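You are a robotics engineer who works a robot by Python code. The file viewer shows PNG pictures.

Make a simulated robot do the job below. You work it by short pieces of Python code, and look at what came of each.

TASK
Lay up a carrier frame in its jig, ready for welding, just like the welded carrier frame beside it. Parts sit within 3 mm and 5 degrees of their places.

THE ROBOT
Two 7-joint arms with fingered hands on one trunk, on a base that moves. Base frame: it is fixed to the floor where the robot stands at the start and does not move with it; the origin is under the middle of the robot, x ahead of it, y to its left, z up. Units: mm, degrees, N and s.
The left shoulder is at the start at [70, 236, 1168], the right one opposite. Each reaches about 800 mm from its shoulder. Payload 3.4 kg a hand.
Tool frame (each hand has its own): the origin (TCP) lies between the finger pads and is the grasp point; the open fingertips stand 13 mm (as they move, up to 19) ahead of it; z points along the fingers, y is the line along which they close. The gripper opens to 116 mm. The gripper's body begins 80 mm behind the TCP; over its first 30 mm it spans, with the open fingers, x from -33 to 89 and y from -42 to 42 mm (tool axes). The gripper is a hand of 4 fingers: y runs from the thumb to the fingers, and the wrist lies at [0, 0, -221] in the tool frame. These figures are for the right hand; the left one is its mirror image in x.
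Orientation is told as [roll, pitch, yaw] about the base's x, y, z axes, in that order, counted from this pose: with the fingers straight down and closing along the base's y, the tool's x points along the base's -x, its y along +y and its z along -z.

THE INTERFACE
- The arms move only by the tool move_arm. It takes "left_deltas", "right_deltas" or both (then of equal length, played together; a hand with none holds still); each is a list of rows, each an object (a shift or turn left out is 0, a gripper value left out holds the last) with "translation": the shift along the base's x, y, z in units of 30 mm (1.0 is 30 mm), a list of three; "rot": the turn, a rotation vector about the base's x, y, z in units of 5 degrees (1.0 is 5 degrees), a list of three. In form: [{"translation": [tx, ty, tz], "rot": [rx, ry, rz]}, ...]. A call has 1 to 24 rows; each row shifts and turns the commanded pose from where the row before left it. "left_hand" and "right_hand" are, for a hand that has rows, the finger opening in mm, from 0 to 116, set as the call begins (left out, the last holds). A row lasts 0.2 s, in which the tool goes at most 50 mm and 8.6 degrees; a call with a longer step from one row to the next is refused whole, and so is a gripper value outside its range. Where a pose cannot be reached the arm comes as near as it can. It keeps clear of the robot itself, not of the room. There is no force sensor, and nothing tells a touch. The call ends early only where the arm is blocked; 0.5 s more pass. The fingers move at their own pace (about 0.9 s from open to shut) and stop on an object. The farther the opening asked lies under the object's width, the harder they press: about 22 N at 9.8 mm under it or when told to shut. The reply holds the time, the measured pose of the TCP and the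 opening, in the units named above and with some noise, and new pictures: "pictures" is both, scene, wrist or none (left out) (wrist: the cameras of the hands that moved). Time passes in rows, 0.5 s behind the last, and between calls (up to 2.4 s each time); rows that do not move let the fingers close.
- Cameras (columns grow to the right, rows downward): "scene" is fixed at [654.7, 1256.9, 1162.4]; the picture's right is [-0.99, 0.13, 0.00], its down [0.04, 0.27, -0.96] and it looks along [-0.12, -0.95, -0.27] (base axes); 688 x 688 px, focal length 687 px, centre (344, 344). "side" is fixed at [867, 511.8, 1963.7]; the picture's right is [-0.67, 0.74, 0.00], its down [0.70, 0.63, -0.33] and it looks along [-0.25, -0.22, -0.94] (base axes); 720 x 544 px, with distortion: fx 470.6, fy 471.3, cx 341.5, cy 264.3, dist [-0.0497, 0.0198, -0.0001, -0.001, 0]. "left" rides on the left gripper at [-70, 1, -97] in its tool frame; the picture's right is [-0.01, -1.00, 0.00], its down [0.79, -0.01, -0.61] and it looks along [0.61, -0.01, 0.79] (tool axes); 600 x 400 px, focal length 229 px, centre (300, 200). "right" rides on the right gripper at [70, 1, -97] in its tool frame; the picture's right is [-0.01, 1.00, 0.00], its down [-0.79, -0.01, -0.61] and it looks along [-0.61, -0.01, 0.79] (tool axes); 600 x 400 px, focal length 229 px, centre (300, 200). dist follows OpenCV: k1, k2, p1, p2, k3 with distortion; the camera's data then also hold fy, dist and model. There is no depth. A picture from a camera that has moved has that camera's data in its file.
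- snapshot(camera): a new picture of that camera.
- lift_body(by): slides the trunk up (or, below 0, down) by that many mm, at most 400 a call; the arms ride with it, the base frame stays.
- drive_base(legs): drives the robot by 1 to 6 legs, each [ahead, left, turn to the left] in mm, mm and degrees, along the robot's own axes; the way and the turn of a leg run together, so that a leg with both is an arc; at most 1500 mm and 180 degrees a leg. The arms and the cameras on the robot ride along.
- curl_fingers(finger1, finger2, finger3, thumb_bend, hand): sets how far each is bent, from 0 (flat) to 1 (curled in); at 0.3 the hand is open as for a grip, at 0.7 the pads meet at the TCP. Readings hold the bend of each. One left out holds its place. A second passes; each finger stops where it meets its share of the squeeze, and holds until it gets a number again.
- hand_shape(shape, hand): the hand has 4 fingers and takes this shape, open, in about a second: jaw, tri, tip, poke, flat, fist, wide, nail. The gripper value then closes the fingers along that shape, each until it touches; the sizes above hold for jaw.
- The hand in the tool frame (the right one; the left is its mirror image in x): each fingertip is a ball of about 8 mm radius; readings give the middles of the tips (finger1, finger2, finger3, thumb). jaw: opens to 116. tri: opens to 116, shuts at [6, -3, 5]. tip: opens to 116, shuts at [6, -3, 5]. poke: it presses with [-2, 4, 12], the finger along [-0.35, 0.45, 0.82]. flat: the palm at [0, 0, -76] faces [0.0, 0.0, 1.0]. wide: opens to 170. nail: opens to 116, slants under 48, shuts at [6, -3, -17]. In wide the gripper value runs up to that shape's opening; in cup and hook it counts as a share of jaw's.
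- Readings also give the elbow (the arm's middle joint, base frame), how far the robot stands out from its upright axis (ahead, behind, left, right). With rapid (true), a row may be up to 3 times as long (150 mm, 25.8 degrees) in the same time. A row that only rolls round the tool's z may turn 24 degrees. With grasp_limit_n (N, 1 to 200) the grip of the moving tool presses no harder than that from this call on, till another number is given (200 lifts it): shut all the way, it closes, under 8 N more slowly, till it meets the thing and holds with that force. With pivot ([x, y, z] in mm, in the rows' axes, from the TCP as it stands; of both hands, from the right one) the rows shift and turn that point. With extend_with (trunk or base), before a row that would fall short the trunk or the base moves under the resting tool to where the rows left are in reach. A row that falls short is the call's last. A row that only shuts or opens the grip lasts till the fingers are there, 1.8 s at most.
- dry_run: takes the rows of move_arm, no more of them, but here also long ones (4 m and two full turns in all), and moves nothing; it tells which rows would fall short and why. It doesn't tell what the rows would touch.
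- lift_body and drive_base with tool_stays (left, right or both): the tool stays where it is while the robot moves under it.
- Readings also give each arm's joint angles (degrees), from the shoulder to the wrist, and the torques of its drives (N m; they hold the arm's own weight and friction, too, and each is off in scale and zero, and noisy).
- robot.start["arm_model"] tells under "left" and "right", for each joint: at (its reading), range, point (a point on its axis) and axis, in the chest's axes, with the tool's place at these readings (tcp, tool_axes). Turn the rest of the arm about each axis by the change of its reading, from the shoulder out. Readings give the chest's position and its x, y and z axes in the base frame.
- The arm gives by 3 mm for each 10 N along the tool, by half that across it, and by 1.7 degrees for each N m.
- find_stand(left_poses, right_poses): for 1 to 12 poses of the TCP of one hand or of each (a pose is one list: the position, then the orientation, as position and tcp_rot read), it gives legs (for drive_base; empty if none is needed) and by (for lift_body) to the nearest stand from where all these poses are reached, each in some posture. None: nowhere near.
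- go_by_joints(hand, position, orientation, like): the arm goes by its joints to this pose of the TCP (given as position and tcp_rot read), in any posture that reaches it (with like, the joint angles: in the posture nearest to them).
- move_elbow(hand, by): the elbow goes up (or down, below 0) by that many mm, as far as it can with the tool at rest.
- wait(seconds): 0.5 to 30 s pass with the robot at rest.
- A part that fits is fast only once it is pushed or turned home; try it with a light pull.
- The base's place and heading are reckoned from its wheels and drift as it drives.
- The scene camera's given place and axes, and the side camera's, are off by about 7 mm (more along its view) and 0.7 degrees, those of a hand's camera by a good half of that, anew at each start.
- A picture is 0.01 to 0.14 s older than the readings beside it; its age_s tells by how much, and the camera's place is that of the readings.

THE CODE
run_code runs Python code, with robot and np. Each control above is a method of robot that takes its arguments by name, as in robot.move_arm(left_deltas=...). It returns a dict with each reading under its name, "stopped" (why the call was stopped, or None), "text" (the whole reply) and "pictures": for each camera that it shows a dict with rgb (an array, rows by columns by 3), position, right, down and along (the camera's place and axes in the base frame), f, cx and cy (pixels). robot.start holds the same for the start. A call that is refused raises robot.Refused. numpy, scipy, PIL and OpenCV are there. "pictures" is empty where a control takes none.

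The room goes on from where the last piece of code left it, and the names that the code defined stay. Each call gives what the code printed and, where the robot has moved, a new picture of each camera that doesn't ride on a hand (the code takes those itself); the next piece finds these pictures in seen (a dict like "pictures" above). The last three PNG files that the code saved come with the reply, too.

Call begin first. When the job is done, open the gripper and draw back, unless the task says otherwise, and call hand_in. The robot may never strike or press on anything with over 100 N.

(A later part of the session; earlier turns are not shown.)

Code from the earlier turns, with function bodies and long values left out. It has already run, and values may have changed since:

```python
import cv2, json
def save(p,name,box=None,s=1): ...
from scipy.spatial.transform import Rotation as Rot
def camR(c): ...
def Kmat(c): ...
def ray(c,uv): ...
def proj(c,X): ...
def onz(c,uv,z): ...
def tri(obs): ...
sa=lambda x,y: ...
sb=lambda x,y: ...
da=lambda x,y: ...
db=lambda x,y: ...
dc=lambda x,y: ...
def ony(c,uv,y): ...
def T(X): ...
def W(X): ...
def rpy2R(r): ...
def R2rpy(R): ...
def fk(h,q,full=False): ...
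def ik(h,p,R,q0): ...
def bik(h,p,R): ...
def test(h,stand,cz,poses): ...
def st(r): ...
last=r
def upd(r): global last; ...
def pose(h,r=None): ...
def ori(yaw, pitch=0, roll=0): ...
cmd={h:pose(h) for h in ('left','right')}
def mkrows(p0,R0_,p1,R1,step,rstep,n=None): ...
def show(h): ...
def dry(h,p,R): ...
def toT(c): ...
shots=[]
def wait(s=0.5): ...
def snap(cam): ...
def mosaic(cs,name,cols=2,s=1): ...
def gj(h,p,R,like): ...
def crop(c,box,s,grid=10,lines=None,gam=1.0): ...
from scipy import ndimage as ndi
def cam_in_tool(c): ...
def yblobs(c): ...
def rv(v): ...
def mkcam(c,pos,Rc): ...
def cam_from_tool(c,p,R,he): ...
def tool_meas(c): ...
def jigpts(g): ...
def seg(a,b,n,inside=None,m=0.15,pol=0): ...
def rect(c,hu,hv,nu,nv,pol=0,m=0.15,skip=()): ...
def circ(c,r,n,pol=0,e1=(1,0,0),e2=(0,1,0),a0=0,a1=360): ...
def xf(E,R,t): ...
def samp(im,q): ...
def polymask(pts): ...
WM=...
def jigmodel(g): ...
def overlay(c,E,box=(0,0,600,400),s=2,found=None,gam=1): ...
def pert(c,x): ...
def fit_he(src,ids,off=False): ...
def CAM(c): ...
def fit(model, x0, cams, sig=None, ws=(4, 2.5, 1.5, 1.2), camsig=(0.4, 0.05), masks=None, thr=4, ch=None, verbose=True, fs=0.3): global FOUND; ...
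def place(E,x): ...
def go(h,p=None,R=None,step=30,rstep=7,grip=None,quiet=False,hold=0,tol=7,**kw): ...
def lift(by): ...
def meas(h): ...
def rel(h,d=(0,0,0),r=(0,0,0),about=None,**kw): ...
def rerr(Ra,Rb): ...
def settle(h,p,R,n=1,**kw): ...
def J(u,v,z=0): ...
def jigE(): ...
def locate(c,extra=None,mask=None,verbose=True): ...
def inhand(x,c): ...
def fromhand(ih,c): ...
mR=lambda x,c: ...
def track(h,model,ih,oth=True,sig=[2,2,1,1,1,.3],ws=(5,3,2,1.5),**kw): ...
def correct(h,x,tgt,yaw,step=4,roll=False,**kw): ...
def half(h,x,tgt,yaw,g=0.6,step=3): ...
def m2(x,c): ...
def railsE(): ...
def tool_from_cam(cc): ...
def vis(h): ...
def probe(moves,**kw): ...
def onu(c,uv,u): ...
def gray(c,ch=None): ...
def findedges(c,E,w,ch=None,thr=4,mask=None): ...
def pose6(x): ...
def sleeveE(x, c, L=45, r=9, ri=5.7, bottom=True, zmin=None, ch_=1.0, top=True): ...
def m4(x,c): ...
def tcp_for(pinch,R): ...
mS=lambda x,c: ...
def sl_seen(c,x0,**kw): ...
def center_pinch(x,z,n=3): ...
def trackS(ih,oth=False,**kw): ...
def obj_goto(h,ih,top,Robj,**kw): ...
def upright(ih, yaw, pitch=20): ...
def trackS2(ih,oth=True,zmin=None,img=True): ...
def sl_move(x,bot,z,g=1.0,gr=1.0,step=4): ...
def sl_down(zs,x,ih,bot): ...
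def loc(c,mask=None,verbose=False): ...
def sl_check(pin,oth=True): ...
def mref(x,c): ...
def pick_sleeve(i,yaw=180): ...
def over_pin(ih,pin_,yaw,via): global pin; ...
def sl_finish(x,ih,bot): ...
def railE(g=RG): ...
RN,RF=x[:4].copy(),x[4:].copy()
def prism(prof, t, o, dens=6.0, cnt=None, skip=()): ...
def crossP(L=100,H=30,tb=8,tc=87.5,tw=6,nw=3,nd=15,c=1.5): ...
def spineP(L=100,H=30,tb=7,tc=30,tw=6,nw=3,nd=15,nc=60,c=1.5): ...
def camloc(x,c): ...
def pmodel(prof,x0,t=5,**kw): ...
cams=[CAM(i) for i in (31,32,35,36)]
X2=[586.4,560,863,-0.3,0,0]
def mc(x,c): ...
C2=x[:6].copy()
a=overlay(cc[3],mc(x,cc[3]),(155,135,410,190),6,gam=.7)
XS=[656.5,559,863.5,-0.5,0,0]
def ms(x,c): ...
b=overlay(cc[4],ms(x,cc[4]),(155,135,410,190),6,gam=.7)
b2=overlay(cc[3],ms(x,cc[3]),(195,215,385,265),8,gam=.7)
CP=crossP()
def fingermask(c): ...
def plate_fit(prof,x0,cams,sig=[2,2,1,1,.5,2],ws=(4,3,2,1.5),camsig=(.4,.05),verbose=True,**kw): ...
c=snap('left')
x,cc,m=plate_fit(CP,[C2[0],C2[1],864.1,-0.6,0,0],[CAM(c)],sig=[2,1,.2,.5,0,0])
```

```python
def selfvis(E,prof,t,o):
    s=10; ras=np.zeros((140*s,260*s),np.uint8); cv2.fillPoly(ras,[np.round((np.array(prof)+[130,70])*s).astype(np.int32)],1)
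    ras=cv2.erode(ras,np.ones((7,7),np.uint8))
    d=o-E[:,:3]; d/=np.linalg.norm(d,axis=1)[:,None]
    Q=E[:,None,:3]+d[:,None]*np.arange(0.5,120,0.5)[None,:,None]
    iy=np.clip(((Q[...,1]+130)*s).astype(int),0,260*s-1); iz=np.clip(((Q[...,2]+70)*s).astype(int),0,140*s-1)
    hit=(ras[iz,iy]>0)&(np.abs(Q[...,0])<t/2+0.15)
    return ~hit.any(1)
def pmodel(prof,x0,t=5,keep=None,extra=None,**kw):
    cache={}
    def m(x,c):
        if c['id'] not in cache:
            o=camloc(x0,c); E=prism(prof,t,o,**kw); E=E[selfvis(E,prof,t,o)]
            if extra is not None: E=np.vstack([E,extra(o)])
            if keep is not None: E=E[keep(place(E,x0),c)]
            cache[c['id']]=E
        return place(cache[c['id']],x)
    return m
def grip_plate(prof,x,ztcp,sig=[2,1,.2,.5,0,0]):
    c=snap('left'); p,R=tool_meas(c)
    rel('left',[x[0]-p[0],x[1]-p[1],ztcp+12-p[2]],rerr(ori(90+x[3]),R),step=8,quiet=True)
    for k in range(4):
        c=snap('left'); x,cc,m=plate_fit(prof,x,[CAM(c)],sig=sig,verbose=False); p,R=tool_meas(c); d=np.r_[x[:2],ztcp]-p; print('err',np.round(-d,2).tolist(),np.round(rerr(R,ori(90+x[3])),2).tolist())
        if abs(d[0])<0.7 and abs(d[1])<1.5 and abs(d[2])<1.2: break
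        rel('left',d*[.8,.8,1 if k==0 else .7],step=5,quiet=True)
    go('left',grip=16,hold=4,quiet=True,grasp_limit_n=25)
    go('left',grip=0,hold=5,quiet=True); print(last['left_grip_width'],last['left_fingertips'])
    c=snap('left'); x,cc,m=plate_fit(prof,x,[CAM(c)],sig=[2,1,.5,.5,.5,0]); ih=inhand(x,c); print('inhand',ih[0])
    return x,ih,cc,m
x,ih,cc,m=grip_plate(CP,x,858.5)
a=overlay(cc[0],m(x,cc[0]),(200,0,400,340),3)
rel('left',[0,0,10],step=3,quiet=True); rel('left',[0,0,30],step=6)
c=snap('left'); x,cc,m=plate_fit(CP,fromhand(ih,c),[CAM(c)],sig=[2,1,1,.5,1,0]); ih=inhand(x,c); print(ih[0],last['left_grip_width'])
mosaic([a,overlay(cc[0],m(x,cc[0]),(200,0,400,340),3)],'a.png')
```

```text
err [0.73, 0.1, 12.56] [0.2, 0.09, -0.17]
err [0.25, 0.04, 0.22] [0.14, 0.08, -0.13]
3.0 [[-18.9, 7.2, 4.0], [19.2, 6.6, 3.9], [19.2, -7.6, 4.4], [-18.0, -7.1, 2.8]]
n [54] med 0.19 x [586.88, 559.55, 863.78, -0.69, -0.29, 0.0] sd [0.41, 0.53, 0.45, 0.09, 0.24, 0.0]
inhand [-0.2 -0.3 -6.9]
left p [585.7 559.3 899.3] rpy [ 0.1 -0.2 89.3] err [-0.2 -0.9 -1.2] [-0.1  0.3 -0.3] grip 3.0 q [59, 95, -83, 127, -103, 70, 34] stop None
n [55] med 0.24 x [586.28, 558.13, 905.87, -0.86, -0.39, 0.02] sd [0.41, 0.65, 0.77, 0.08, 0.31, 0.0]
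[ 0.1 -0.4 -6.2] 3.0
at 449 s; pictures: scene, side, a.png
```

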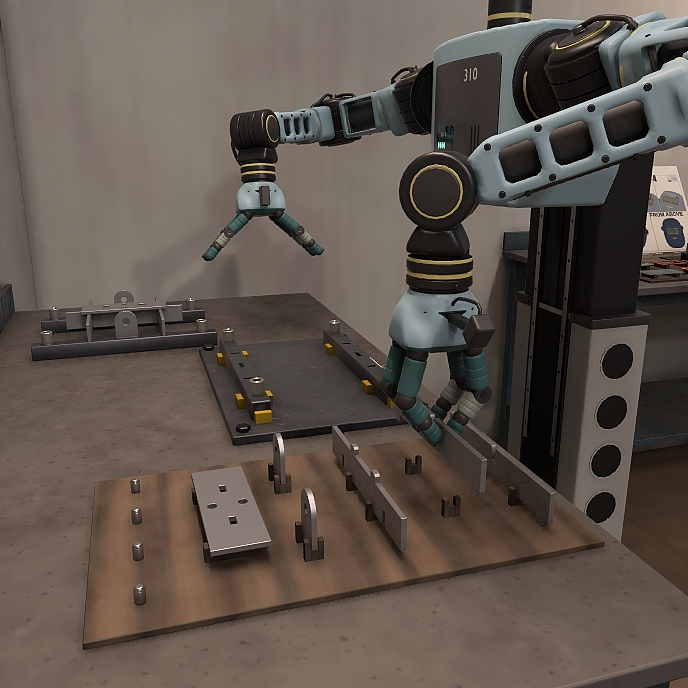

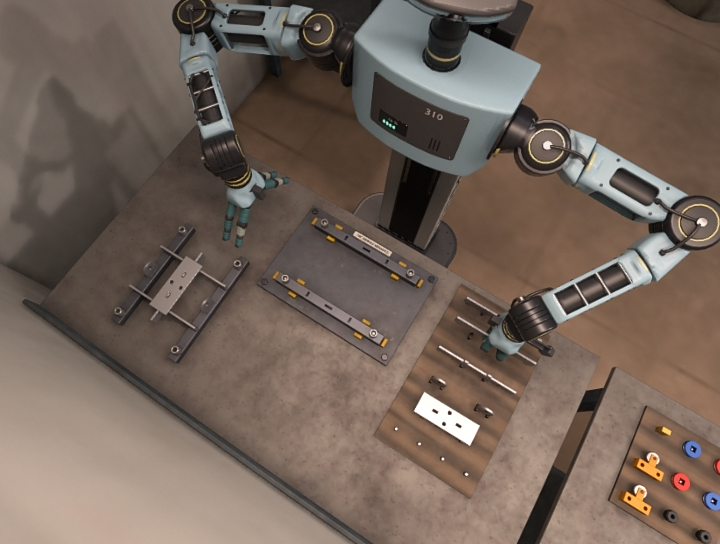

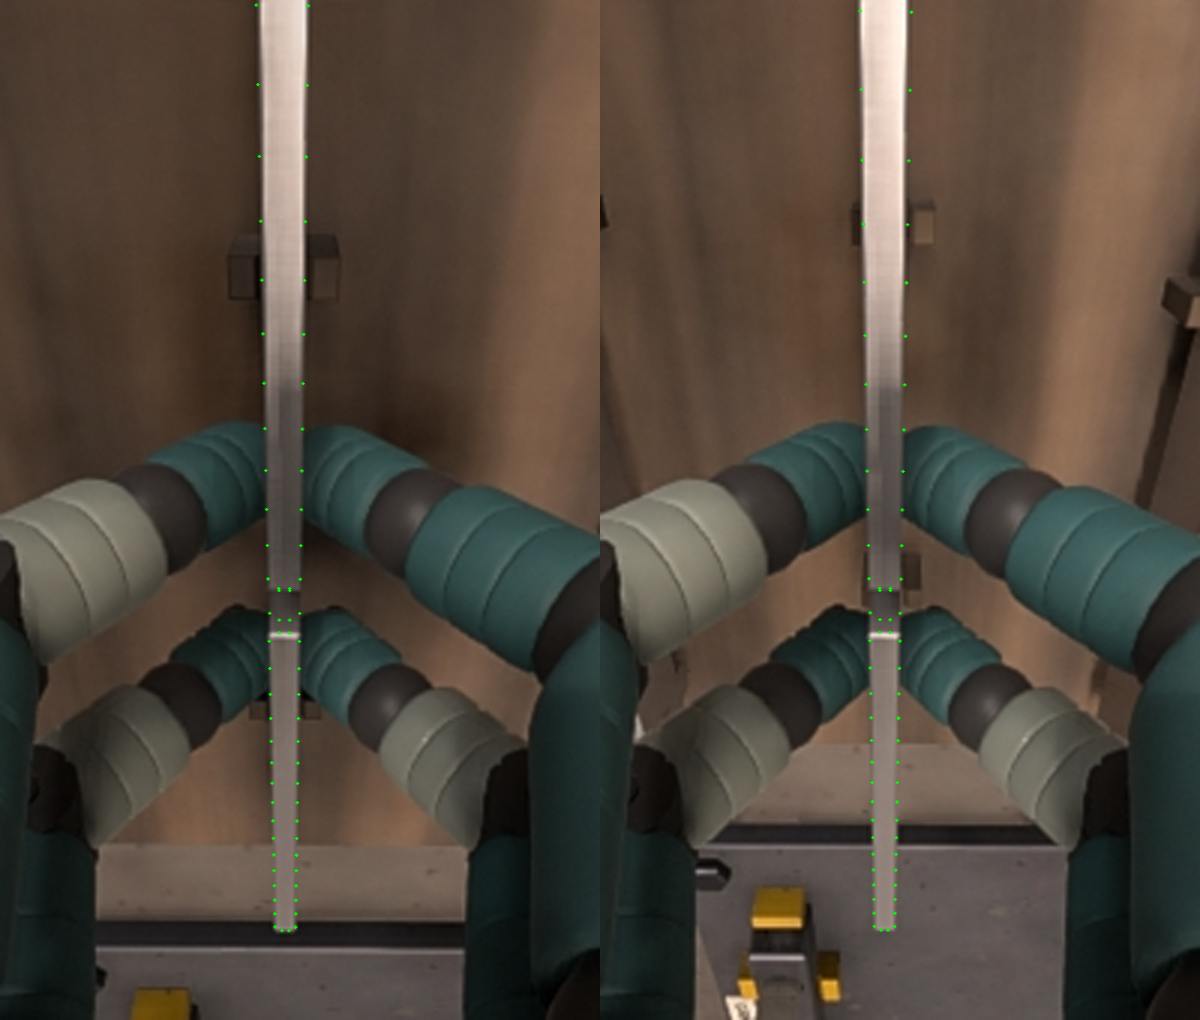

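```python
def railpt(Rr,v): return np.array([Rr[0],Rr[1],855.9])+rv([0,0,Rr[3]])@[0,v,0]
def cross_target(v):
    a,b=railpt(RN,v),railpt(RF,v); d=b-a
    return (a+b)/2+[0,0,30], np.degrees(np.arctan2(-d[0],d[1]))
def put(h,ih,pos,yaw,**kw):
    R=rv([0,0,yaw])@ih[1].T; return go(h,np.array(pos)-R@ih[0],R,**kw)
TG,TY=cross_target(60); print(TG,TY)
rel('left',[0,0,50],step=12,quiet=True)
put('left',ih,[640,400,955],-45,step=20,rstep=5)
put('left',ih,TG+[0,0,55],TY,step=20,rstep=5)
put('left',ih,TG+[0,0,20],TY,step=8)
go('right',[623,95,925],ori(90,-12)); wait(0.5)
STATIC=lambda: np.vstack([jigE(),railsE()])
def occl(c,polys):
    m=np.zeros((400,600),np.uint8)
    for P_ in polys: cv2.fillPoly(m,[cv2.convexHull(np.round(proj(c,P_)-.5).astype(np.int32))],1)
    return m>0
def boxpts(x,hx,hy,z0,z1):
    R,t=pose6(x); return np.array([[a*hx,b*hy,z] for a in(-1,1) for b in(-1,1) for z in(z0,z1)])@R.T+t
PLACED=[]
def basemask(c): return fingermask(c)|(WM[c['cam']] if c['all'][c['cam']+'_shape']=='wide' else False)
def loc2(c,polys=(),E=None):
    k=CAM(c); m=basemask(c)|ndi.binary_dilation(occl(k,list(polys)+PLACED),iterations=2); E=STATIC() if E is None else E
    x,cs_=fit(lambda x,c:E,[0],[k],sig=[1],ws=(3,2,1.2),ch=0,thr=7,verbose=False,camsig=(0.7,0.05),masks=[m]); cs_[0]['nloc']=len(FOUND[0])
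    return cs_[0]
def predict(ih,cam):
    p,R=tool_from_cam(cam); Rx=R@ih[1]; yaw=np.degrees(np.arctan2(-Rx[0,1],Rx[1,1])); r=np.degrees(Rot.from_matrix(rv([0,0,-yaw])@Rx).as_rotvec())
    return np.r_[p+R@ih[0],yaw+r[2],r[0],r[1]]
def trackP(prof,ih,H=38,oth=True,sig=[1.5,1.5,1,1,1,2],keep=None,img=True,ws=(3.5,2.5,1.5,1.2),box=None,**kw):
    c=snap('left'); x0=fromhand(ih,c); poly=[boxpts(x0,2.5,100,0,-30)] if box is None else [boxpts(x0,*box)]
    cams=[loc2(c,poly)]+([loc2(snap('right'),poly)] if oth else [])
    x0=predict(ih,cams[0])
    x,cc,m=plate_fit(prof,x0,cams,sig=sig,camsig=(.15,.02),verbose=False,keep=keep,ws=ws,**kw)
    p,R=tool_from_cam(cams[0]); Rx,t=pose6(x); ih=(R.T@(t-p),R.T@Rx)
    global TOOL,LASTC; TOOL=(p,R); LASTC=(cc,m)
    if img:
        for k,n in zip(cc,('a.png','b.png')): save(overlay(k,np.vstack([m(x,k),STATIC()]),(100,0,500,350) if k['cam']=='left' else (120,60,480,330),3 if k['cam']=='left' else 4,gam=.75),n)
    return x,ih,[len(f) for f in FOUND]+[k['nloc'] for k in cams]
def tabs(x,tc=87.5,zb=-38):
    R,t=pose6(x); Rt=rv([0,0,TY]); out=[]
    for s in(-1,1): out.append(Rt.T@(t+R@[0,s*tc,zb]-(TG+Rt@[0,s*tc,-30])))
    return np.array(out)
def rep(x,ih,n,**kw):
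    e=tabs(x,**kw); print('ends(thick,along,z)',np.round(e,2).tolist(),'lean %.2f'%x[5],'inhand',np.round(ih[0],2).tolist(),n); return e
x,ih,n=trackP(CP,ih,ws=(5,3.5,2.5,1.5,1.2)); e=rep(x,ih,n)
```

```text
[624.4 248.5 885.9] -90.61225859767265
left p [640.2 397.9 948.9] rpy [ 0.1 -0.6 45.4] err [ 0.4 -2.4  0.1] [ 0.1 -0.   0.3] grip 3.0 q [71, 64, -82, 126, -102, 88, 18] stop None
left p [623.9 248.1 932.9] rpy [ 0.2 -0.6 -0.4] err [-0.5 -0.7 -1.8] [ 0.1 -0.1  0.1] grip 3.2 q [72, 34, -87, 118, -107, 91, -6] stop None
left p [625.2 246.8 898.6] rpy [ 0.2 -0.7 -0.5] err [ 0.7 -2.1 -1.1] [ 0.1 -0.2 -0. ] grip 3.2 q [69, 33, -90, 116, -111, 87, -7] stop None
right p [626.1  95.1 923.5] rpy [ -0.1 -12.   89.9] err [ 3.1  0.1 -1.5] [-0.  -0.1 -0.1] grip 170.1 q [63, 47, -80, 123, 72, -79, -106] stop None
ends(thick,along,z) [[-0.78, 1.61, 10.77], [0.66, 1.6, 12.11]] lean 1.01 inhand [-0.52, -0.45, -7.06] [56, 101, 22, 137]
at 460 s; pictures: scene, side, a.png, b.png
```

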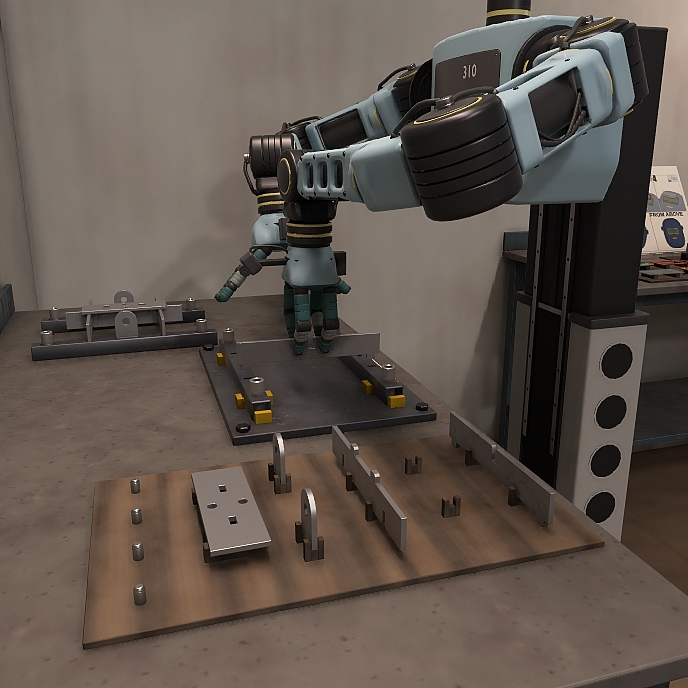

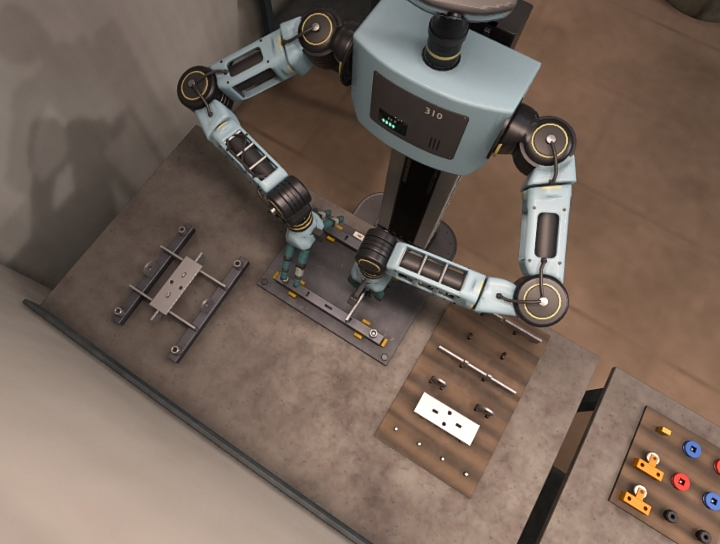

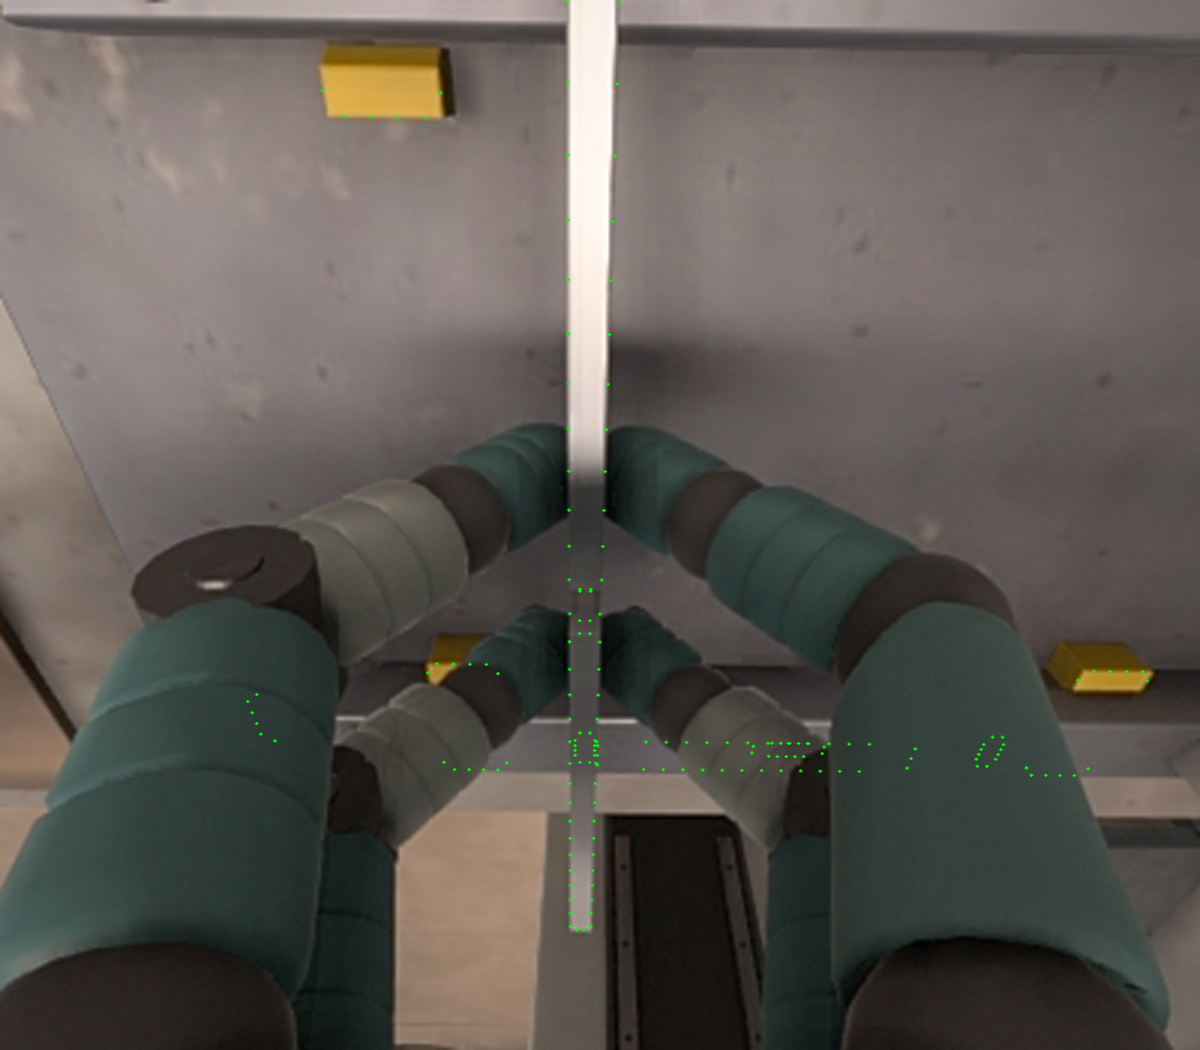

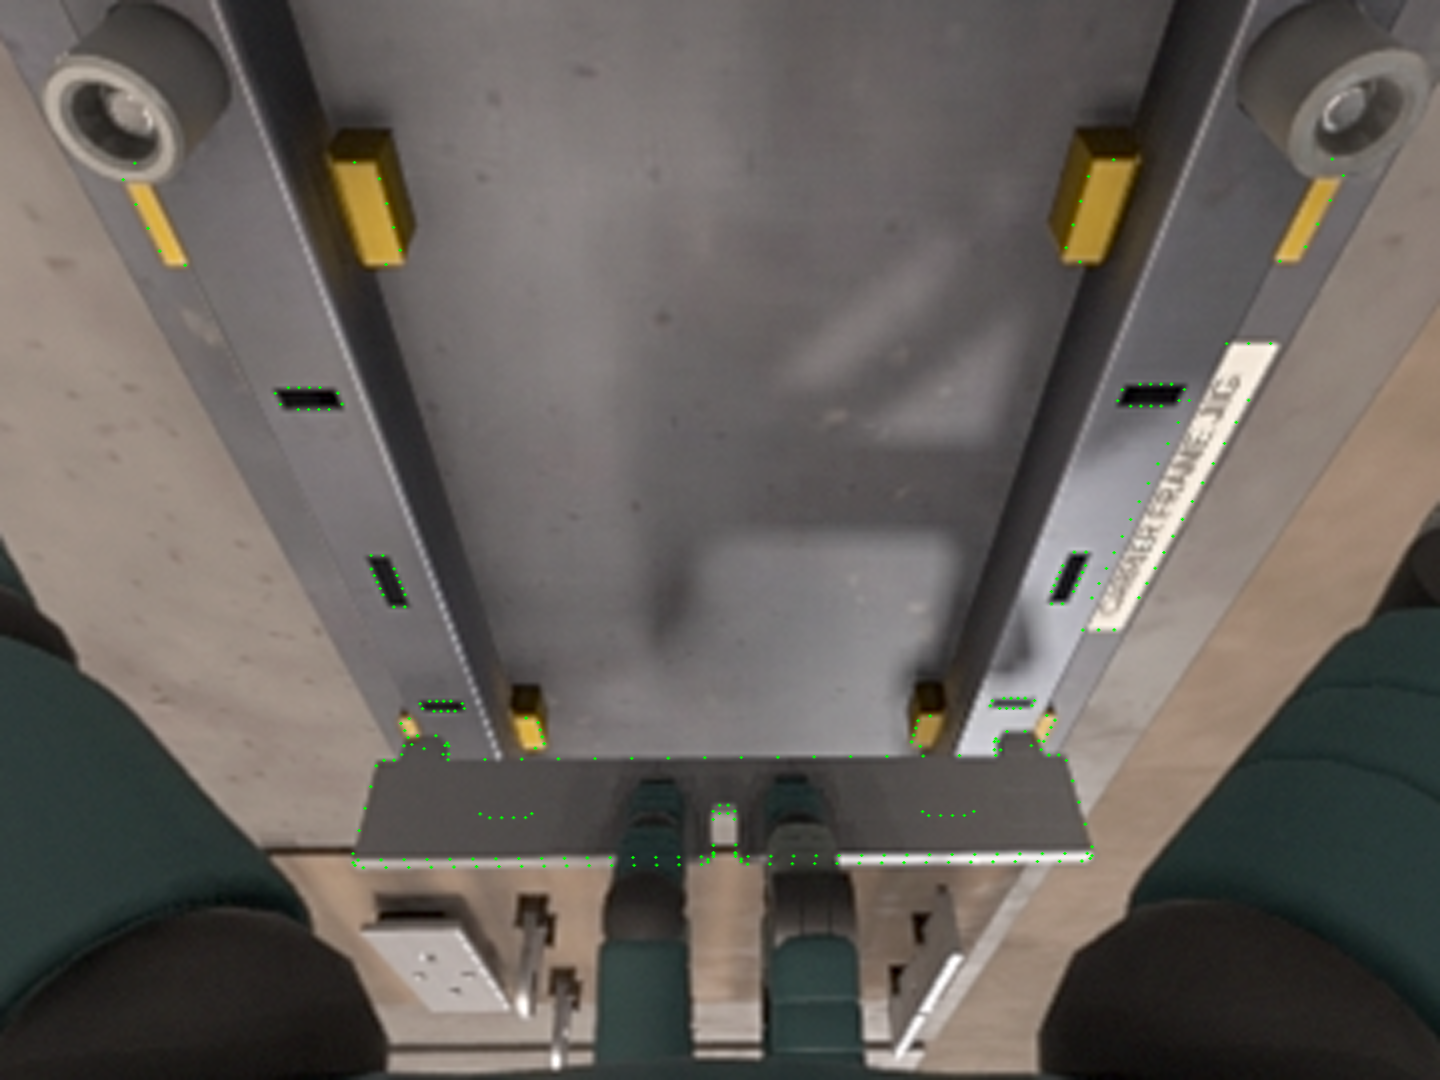

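```python
def alignP(x,z,g=1.,gr=1.,gl=1.,step=3,tc=87.5,zb=-38):
    R,t=pose6(x); Rt=rv([0,0,TY]); foot=t+R@[0,0,zb]; e=tabs(x,tc,zb).mean(0)
    r=Rt.T@rerr(Rt,R); r=Rt@(r*[gr,gl,gr])
    rel('left',Rt@[-e[0]*g,-e[1]*g,z-e[2]],r,about=foot,step=step,quiet=True)
alignP(x,6); x,ih,n=trackP(CP,ih); e=rep(x,ih,n)
alignP(x,3,g=.7,gr=.8,gl=.5); x,ih,n=trackP(CP,ih); e=rep(x,ih,n)
cc,m=LASTC
mosaic([overlay(cc[1],m(x,cc[1])[:1],(200,205,260,265),10,gam=.6),overlay(cc[1],m(x,cc[1])[:1],(345,205,405,265),10,gam=.6)],'a.png')
```

```text
ends(thick,along,z) [[-0.26, -0.24, 6.01], [-0.31, -0.24, 5.99]] lean 0.09 inhand [-0.45, -0.45, -7.17] [52, 113, 21, 128]
ends(thick,along,z) [[-0.02, 0.0, 3.62], [-0.19, 0.0, 3.65]] lean -0.30 inhand [-0.5, -0.46, -6.94] [53, 115, 21, 128]
at 462 s; pictures: scene, side, b.png, a.png
```

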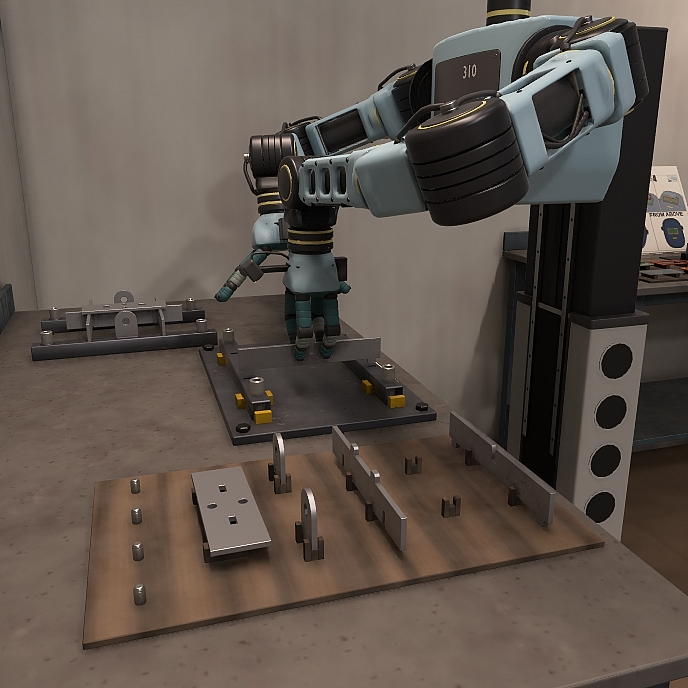

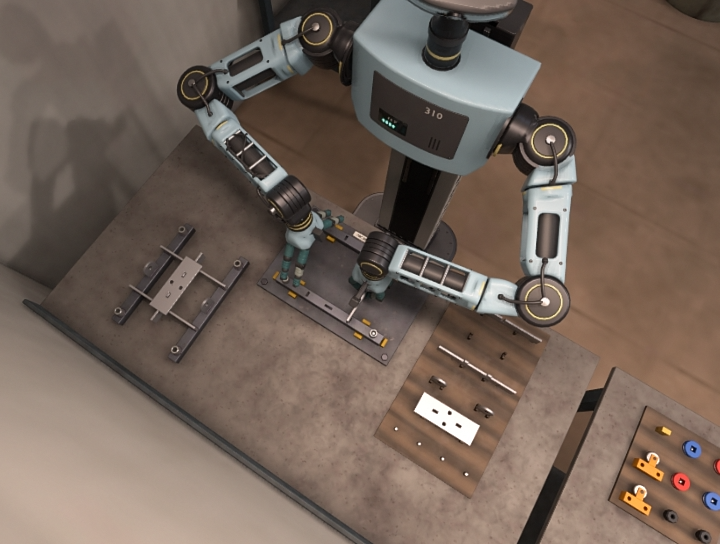

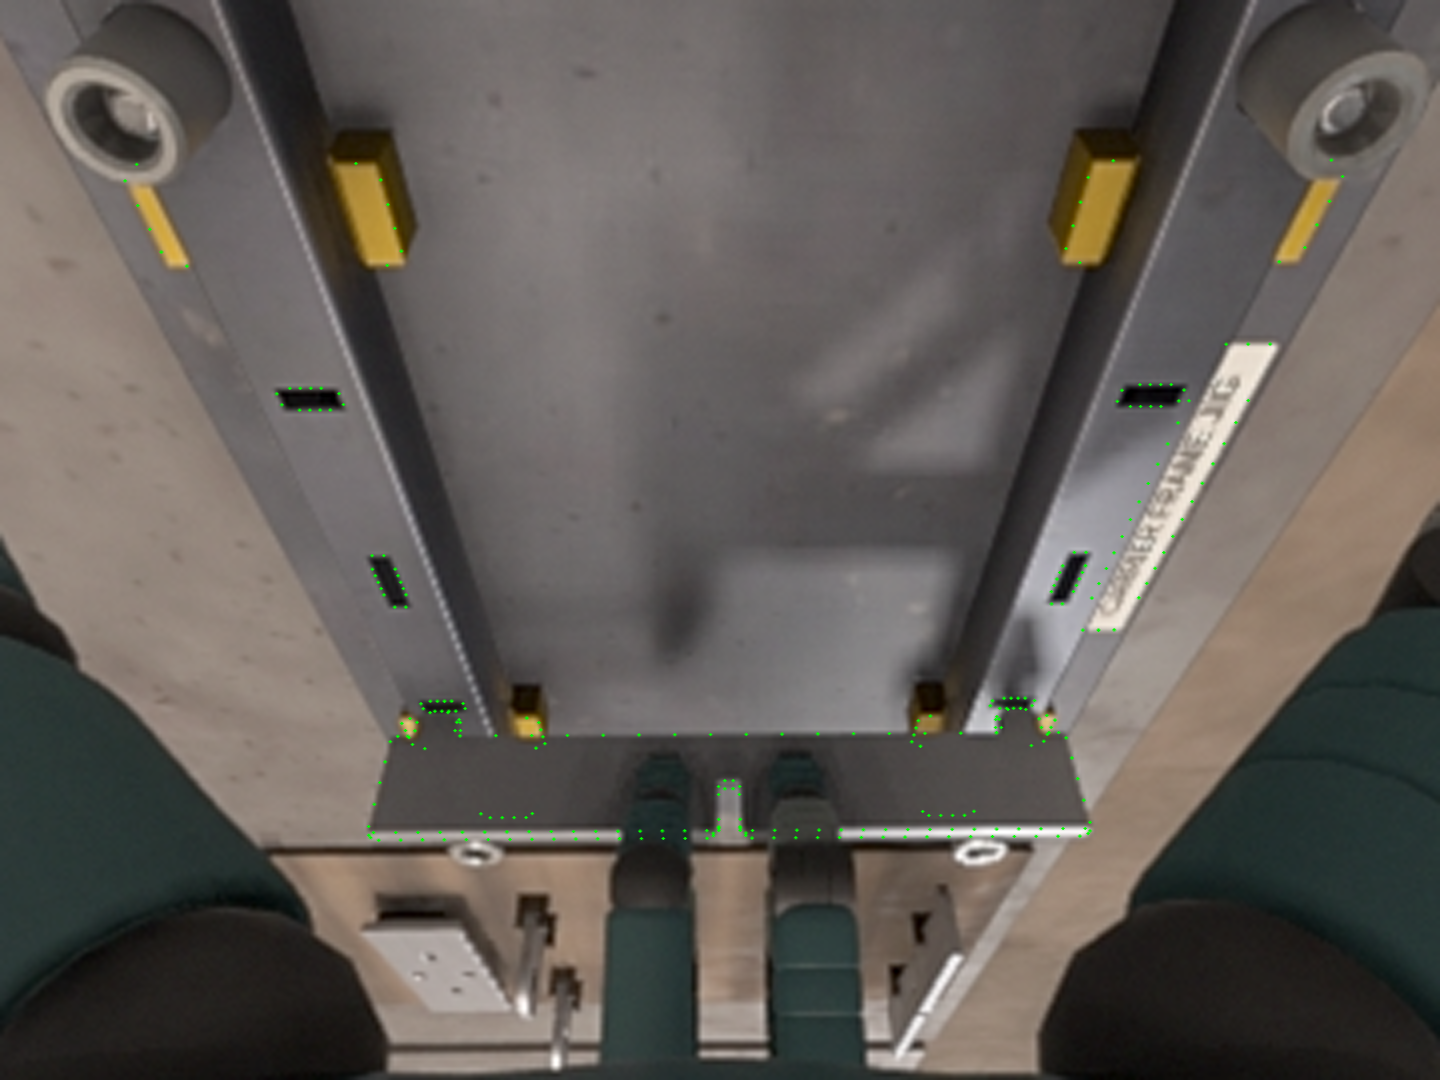

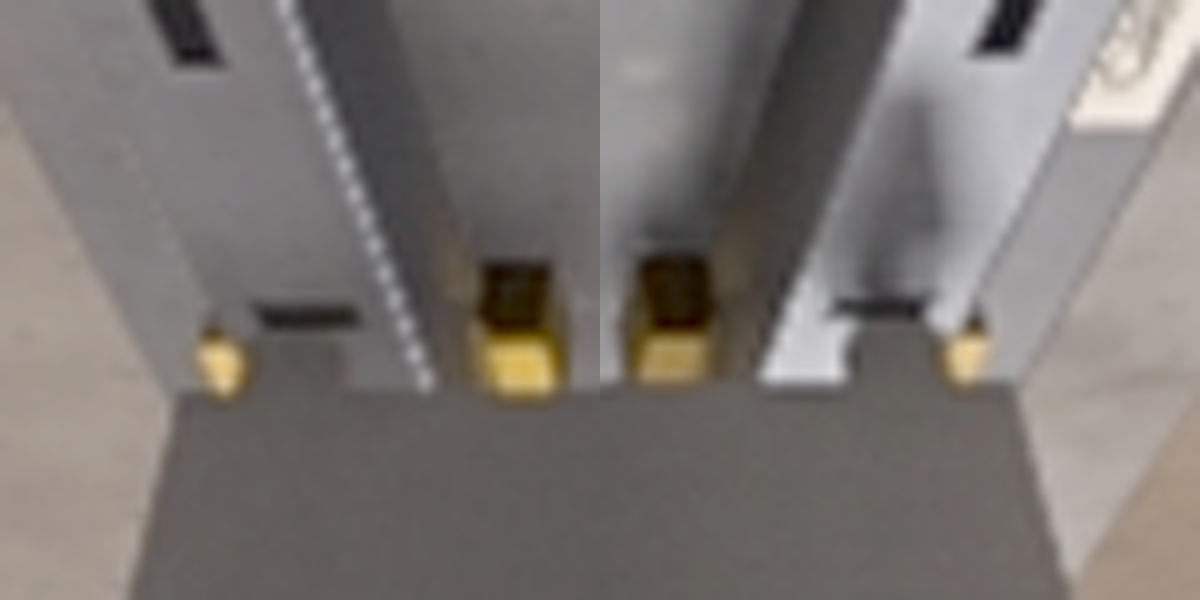

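```python
above=lambda E,c: E[:,2]>856.5
def tq(): return np.round(last['left_joint torques'],1).tolist()
print(tq())
rel('left',[0,0,-3],step=1.5,quiet=True); x,ih,n=trackP(CP,ih,keep=above); e=rep(x,ih,n); print(tq())
rel('left',[0,0,-3],step=1.5,quiet=True); x,ih,n=trackP(CP,ih,keep=above); e=rep(x,ih,n); print(tq())
cc,m=LASTC
mosaic([overlay(cc[1],m(x,cc[1])[:1],(200,205,260,265),10,gam=.6),overlay(cc[1],m(x,cc[1])[:1],(345,205,405,265),10,gam=.6)],'a.png')
import os; os.remove('b.png')
```

```text
[10.8, 0.1, 6.4, 2.8, -0.1, -0.1, -0.1]
ends(thick,along,z) [[-0.79, -0.55, -0.07], [-0.85, -0.55, -0.03]] lean 0.16 inhand [-0.42, -0.47, -6.85] [57, 99, 18, 108]
[10.7, -0.2, 6.6, 2.8, -0.0, -0.0, -0.1]
ends(thick,along,z) [[-0.09, -0.69, -0.24], [-0.86, -0.74, -3.98]] lean 0.77 inhand [-0.82, -0.47, -7.19] [56, 89, 16, 100]
[9.4, -0.6, 5.7, 3.1, 0.1, -0.3, -0.1]
at 464 s; pictures: scene, side, a.png
```

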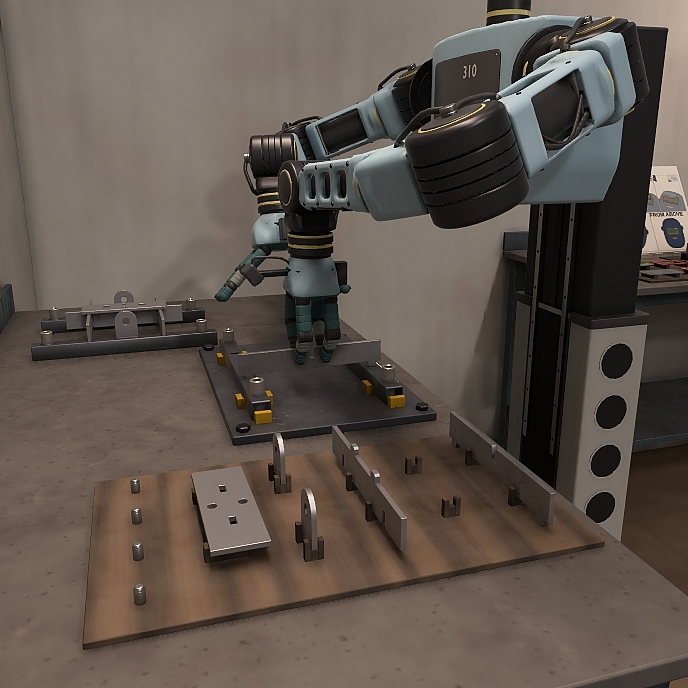

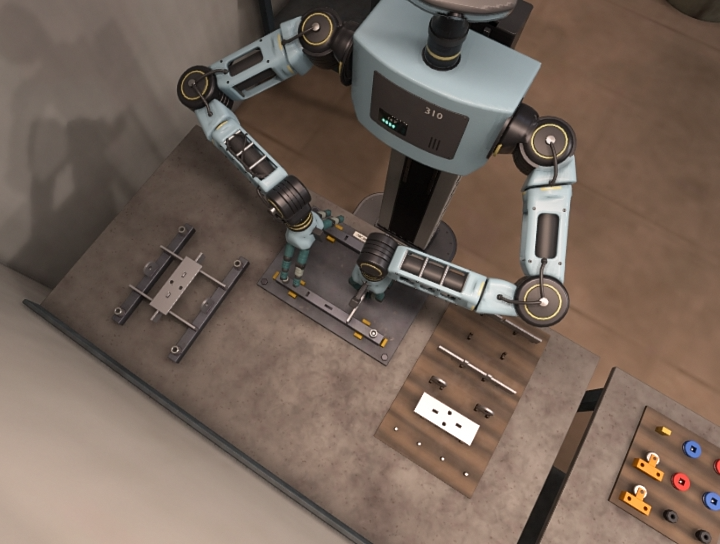

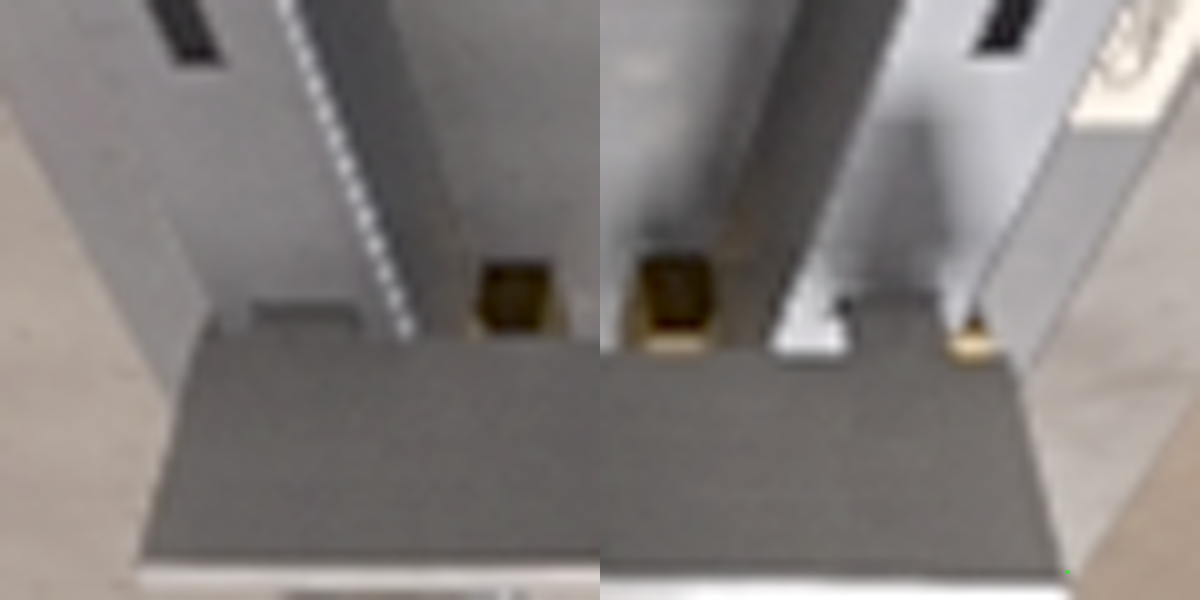

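```python
def swing(x,s,a,d=(0,0,0),tc=87.5,zb=-38):
    R,t=pose6(x); rel('left',d,[0,0,a],about=t+R@[0,s*tc,zb],step=1,rstep=0.15,quiet=True)
for k in range(4):
    swing(x,1,-0.3); x,ih,n=trackP(CP,ih,keep=above,img=False); e=rep(x,ih,n); print(tq())
    if e[0,2]<-0.9: break
cc,m=LASTC
mosaic([overlay(cc[1],m(x,cc[1])[:1],(200,205,260,265),10,gam=.6),overlay(cc[1],m(x,cc[1])[:1],(345,205,405,265),10,gam=.6)],'a.png')
```

```text
ends(thick,along,z) [[-0.32, -0.97, -0.17], [-1.05, -1.05, -5.37]] lean 0.38 inhand [-0.76, -0.46, -7.04] [57, 89, 16, 101]
[10.2, -0.4, 5.6, 3.0, 0.1, -0.2, -0.2]
ends(thick,along,z) [[-0.2, -0.92, -0.23], [-0.88, -1.0, -5.55]] lean 0.16 inhand [-0.82, -0.46, -6.92] [56, 91, 16, 100]
[10.2, 0.2, 5.9, 3.1, 0.0, -0.1, -0.1]
ends(thick,along,z) [[-0.47, -0.89, -0.24], [-1.03, -0.96, -5.15]] lean 0.24 inhand [-0.72, -0.55, -6.73] [56, 92, 17, 100]
[11.0, 0.4, 6.4, 3.4, -0.1, -0.1, -0.2]
ends(thick,along,z) [[-1.74, -0.15, -2.65], [-0.77, -0.15, -3.44]] lean -0.04 inhand [-0.4, -0.57, -6.49] [57, 87, 14, 104]
[11.3, 0.4, 6.8, 3.4, -0.1, -0.2, -0.2]
at 466 s; pictures: scene, side, a.png
```

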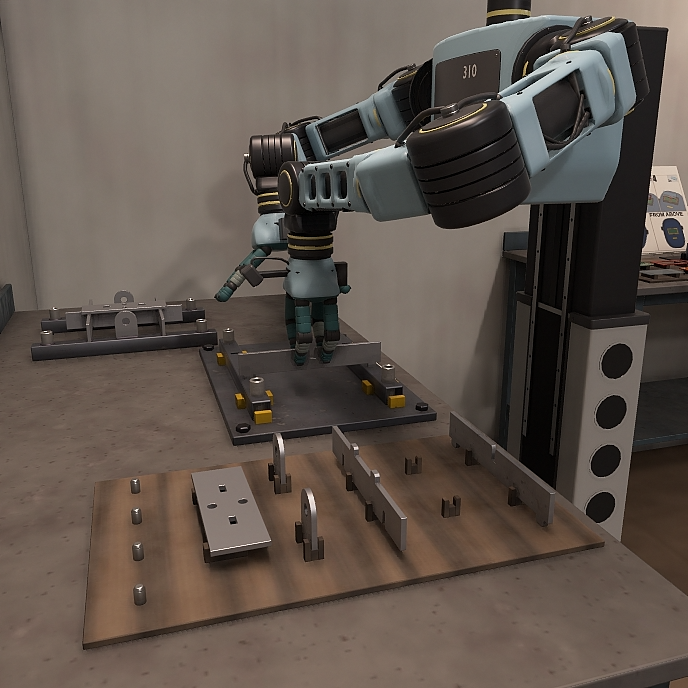

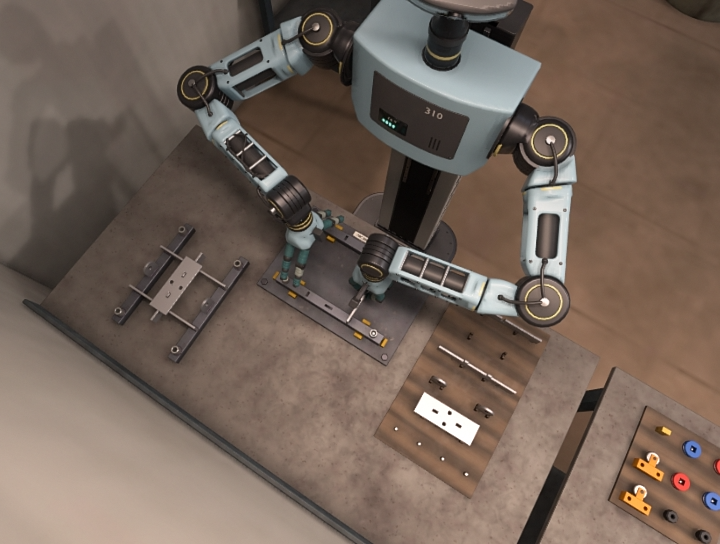

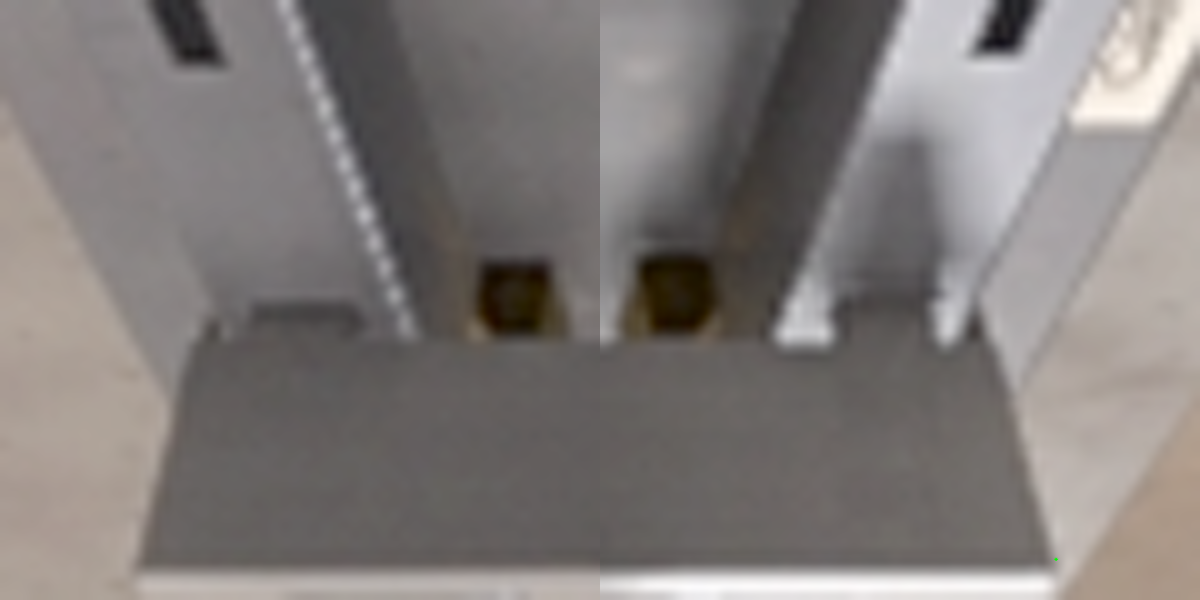

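```python
swing(x,1,0.85,d=(0,0,-2)); x,ih,n=trackP(CP,ih,keep=above,img=False); e=rep(x,ih,n); print(tq())
rel('left',[0,0,-8.3-e[:,2].mean()],step=1.5,quiet=True); x,ih,n=trackP(CP,ih,keep=above); e=rep(x,ih,n); print(tq())
os.remove('a.png')
```

```text
ends(thick,along,z) [[-0.66, -0.76, -3.92], [-0.76, -0.76, -4.48]] lean 0.62 inhand [-0.49, -0.77, -6.78] [57, 88, 15, 100]
[11.0, 0.1, 6.8, 3.5, 0.1, -0.2, -0.1]
ends(thick,along,z) [[-0.32, -0.58, -8.01], [-0.75, -0.58, -8.07]] lean 1.22 inhand [-0.53, -0.91, -6.8] [58, 67, 14, 97]
[10.5, -0.9, 6.5, 3.4, 0.0, -0.4, -0.1]
at 469 s; pictures: scene, side, b.png
```

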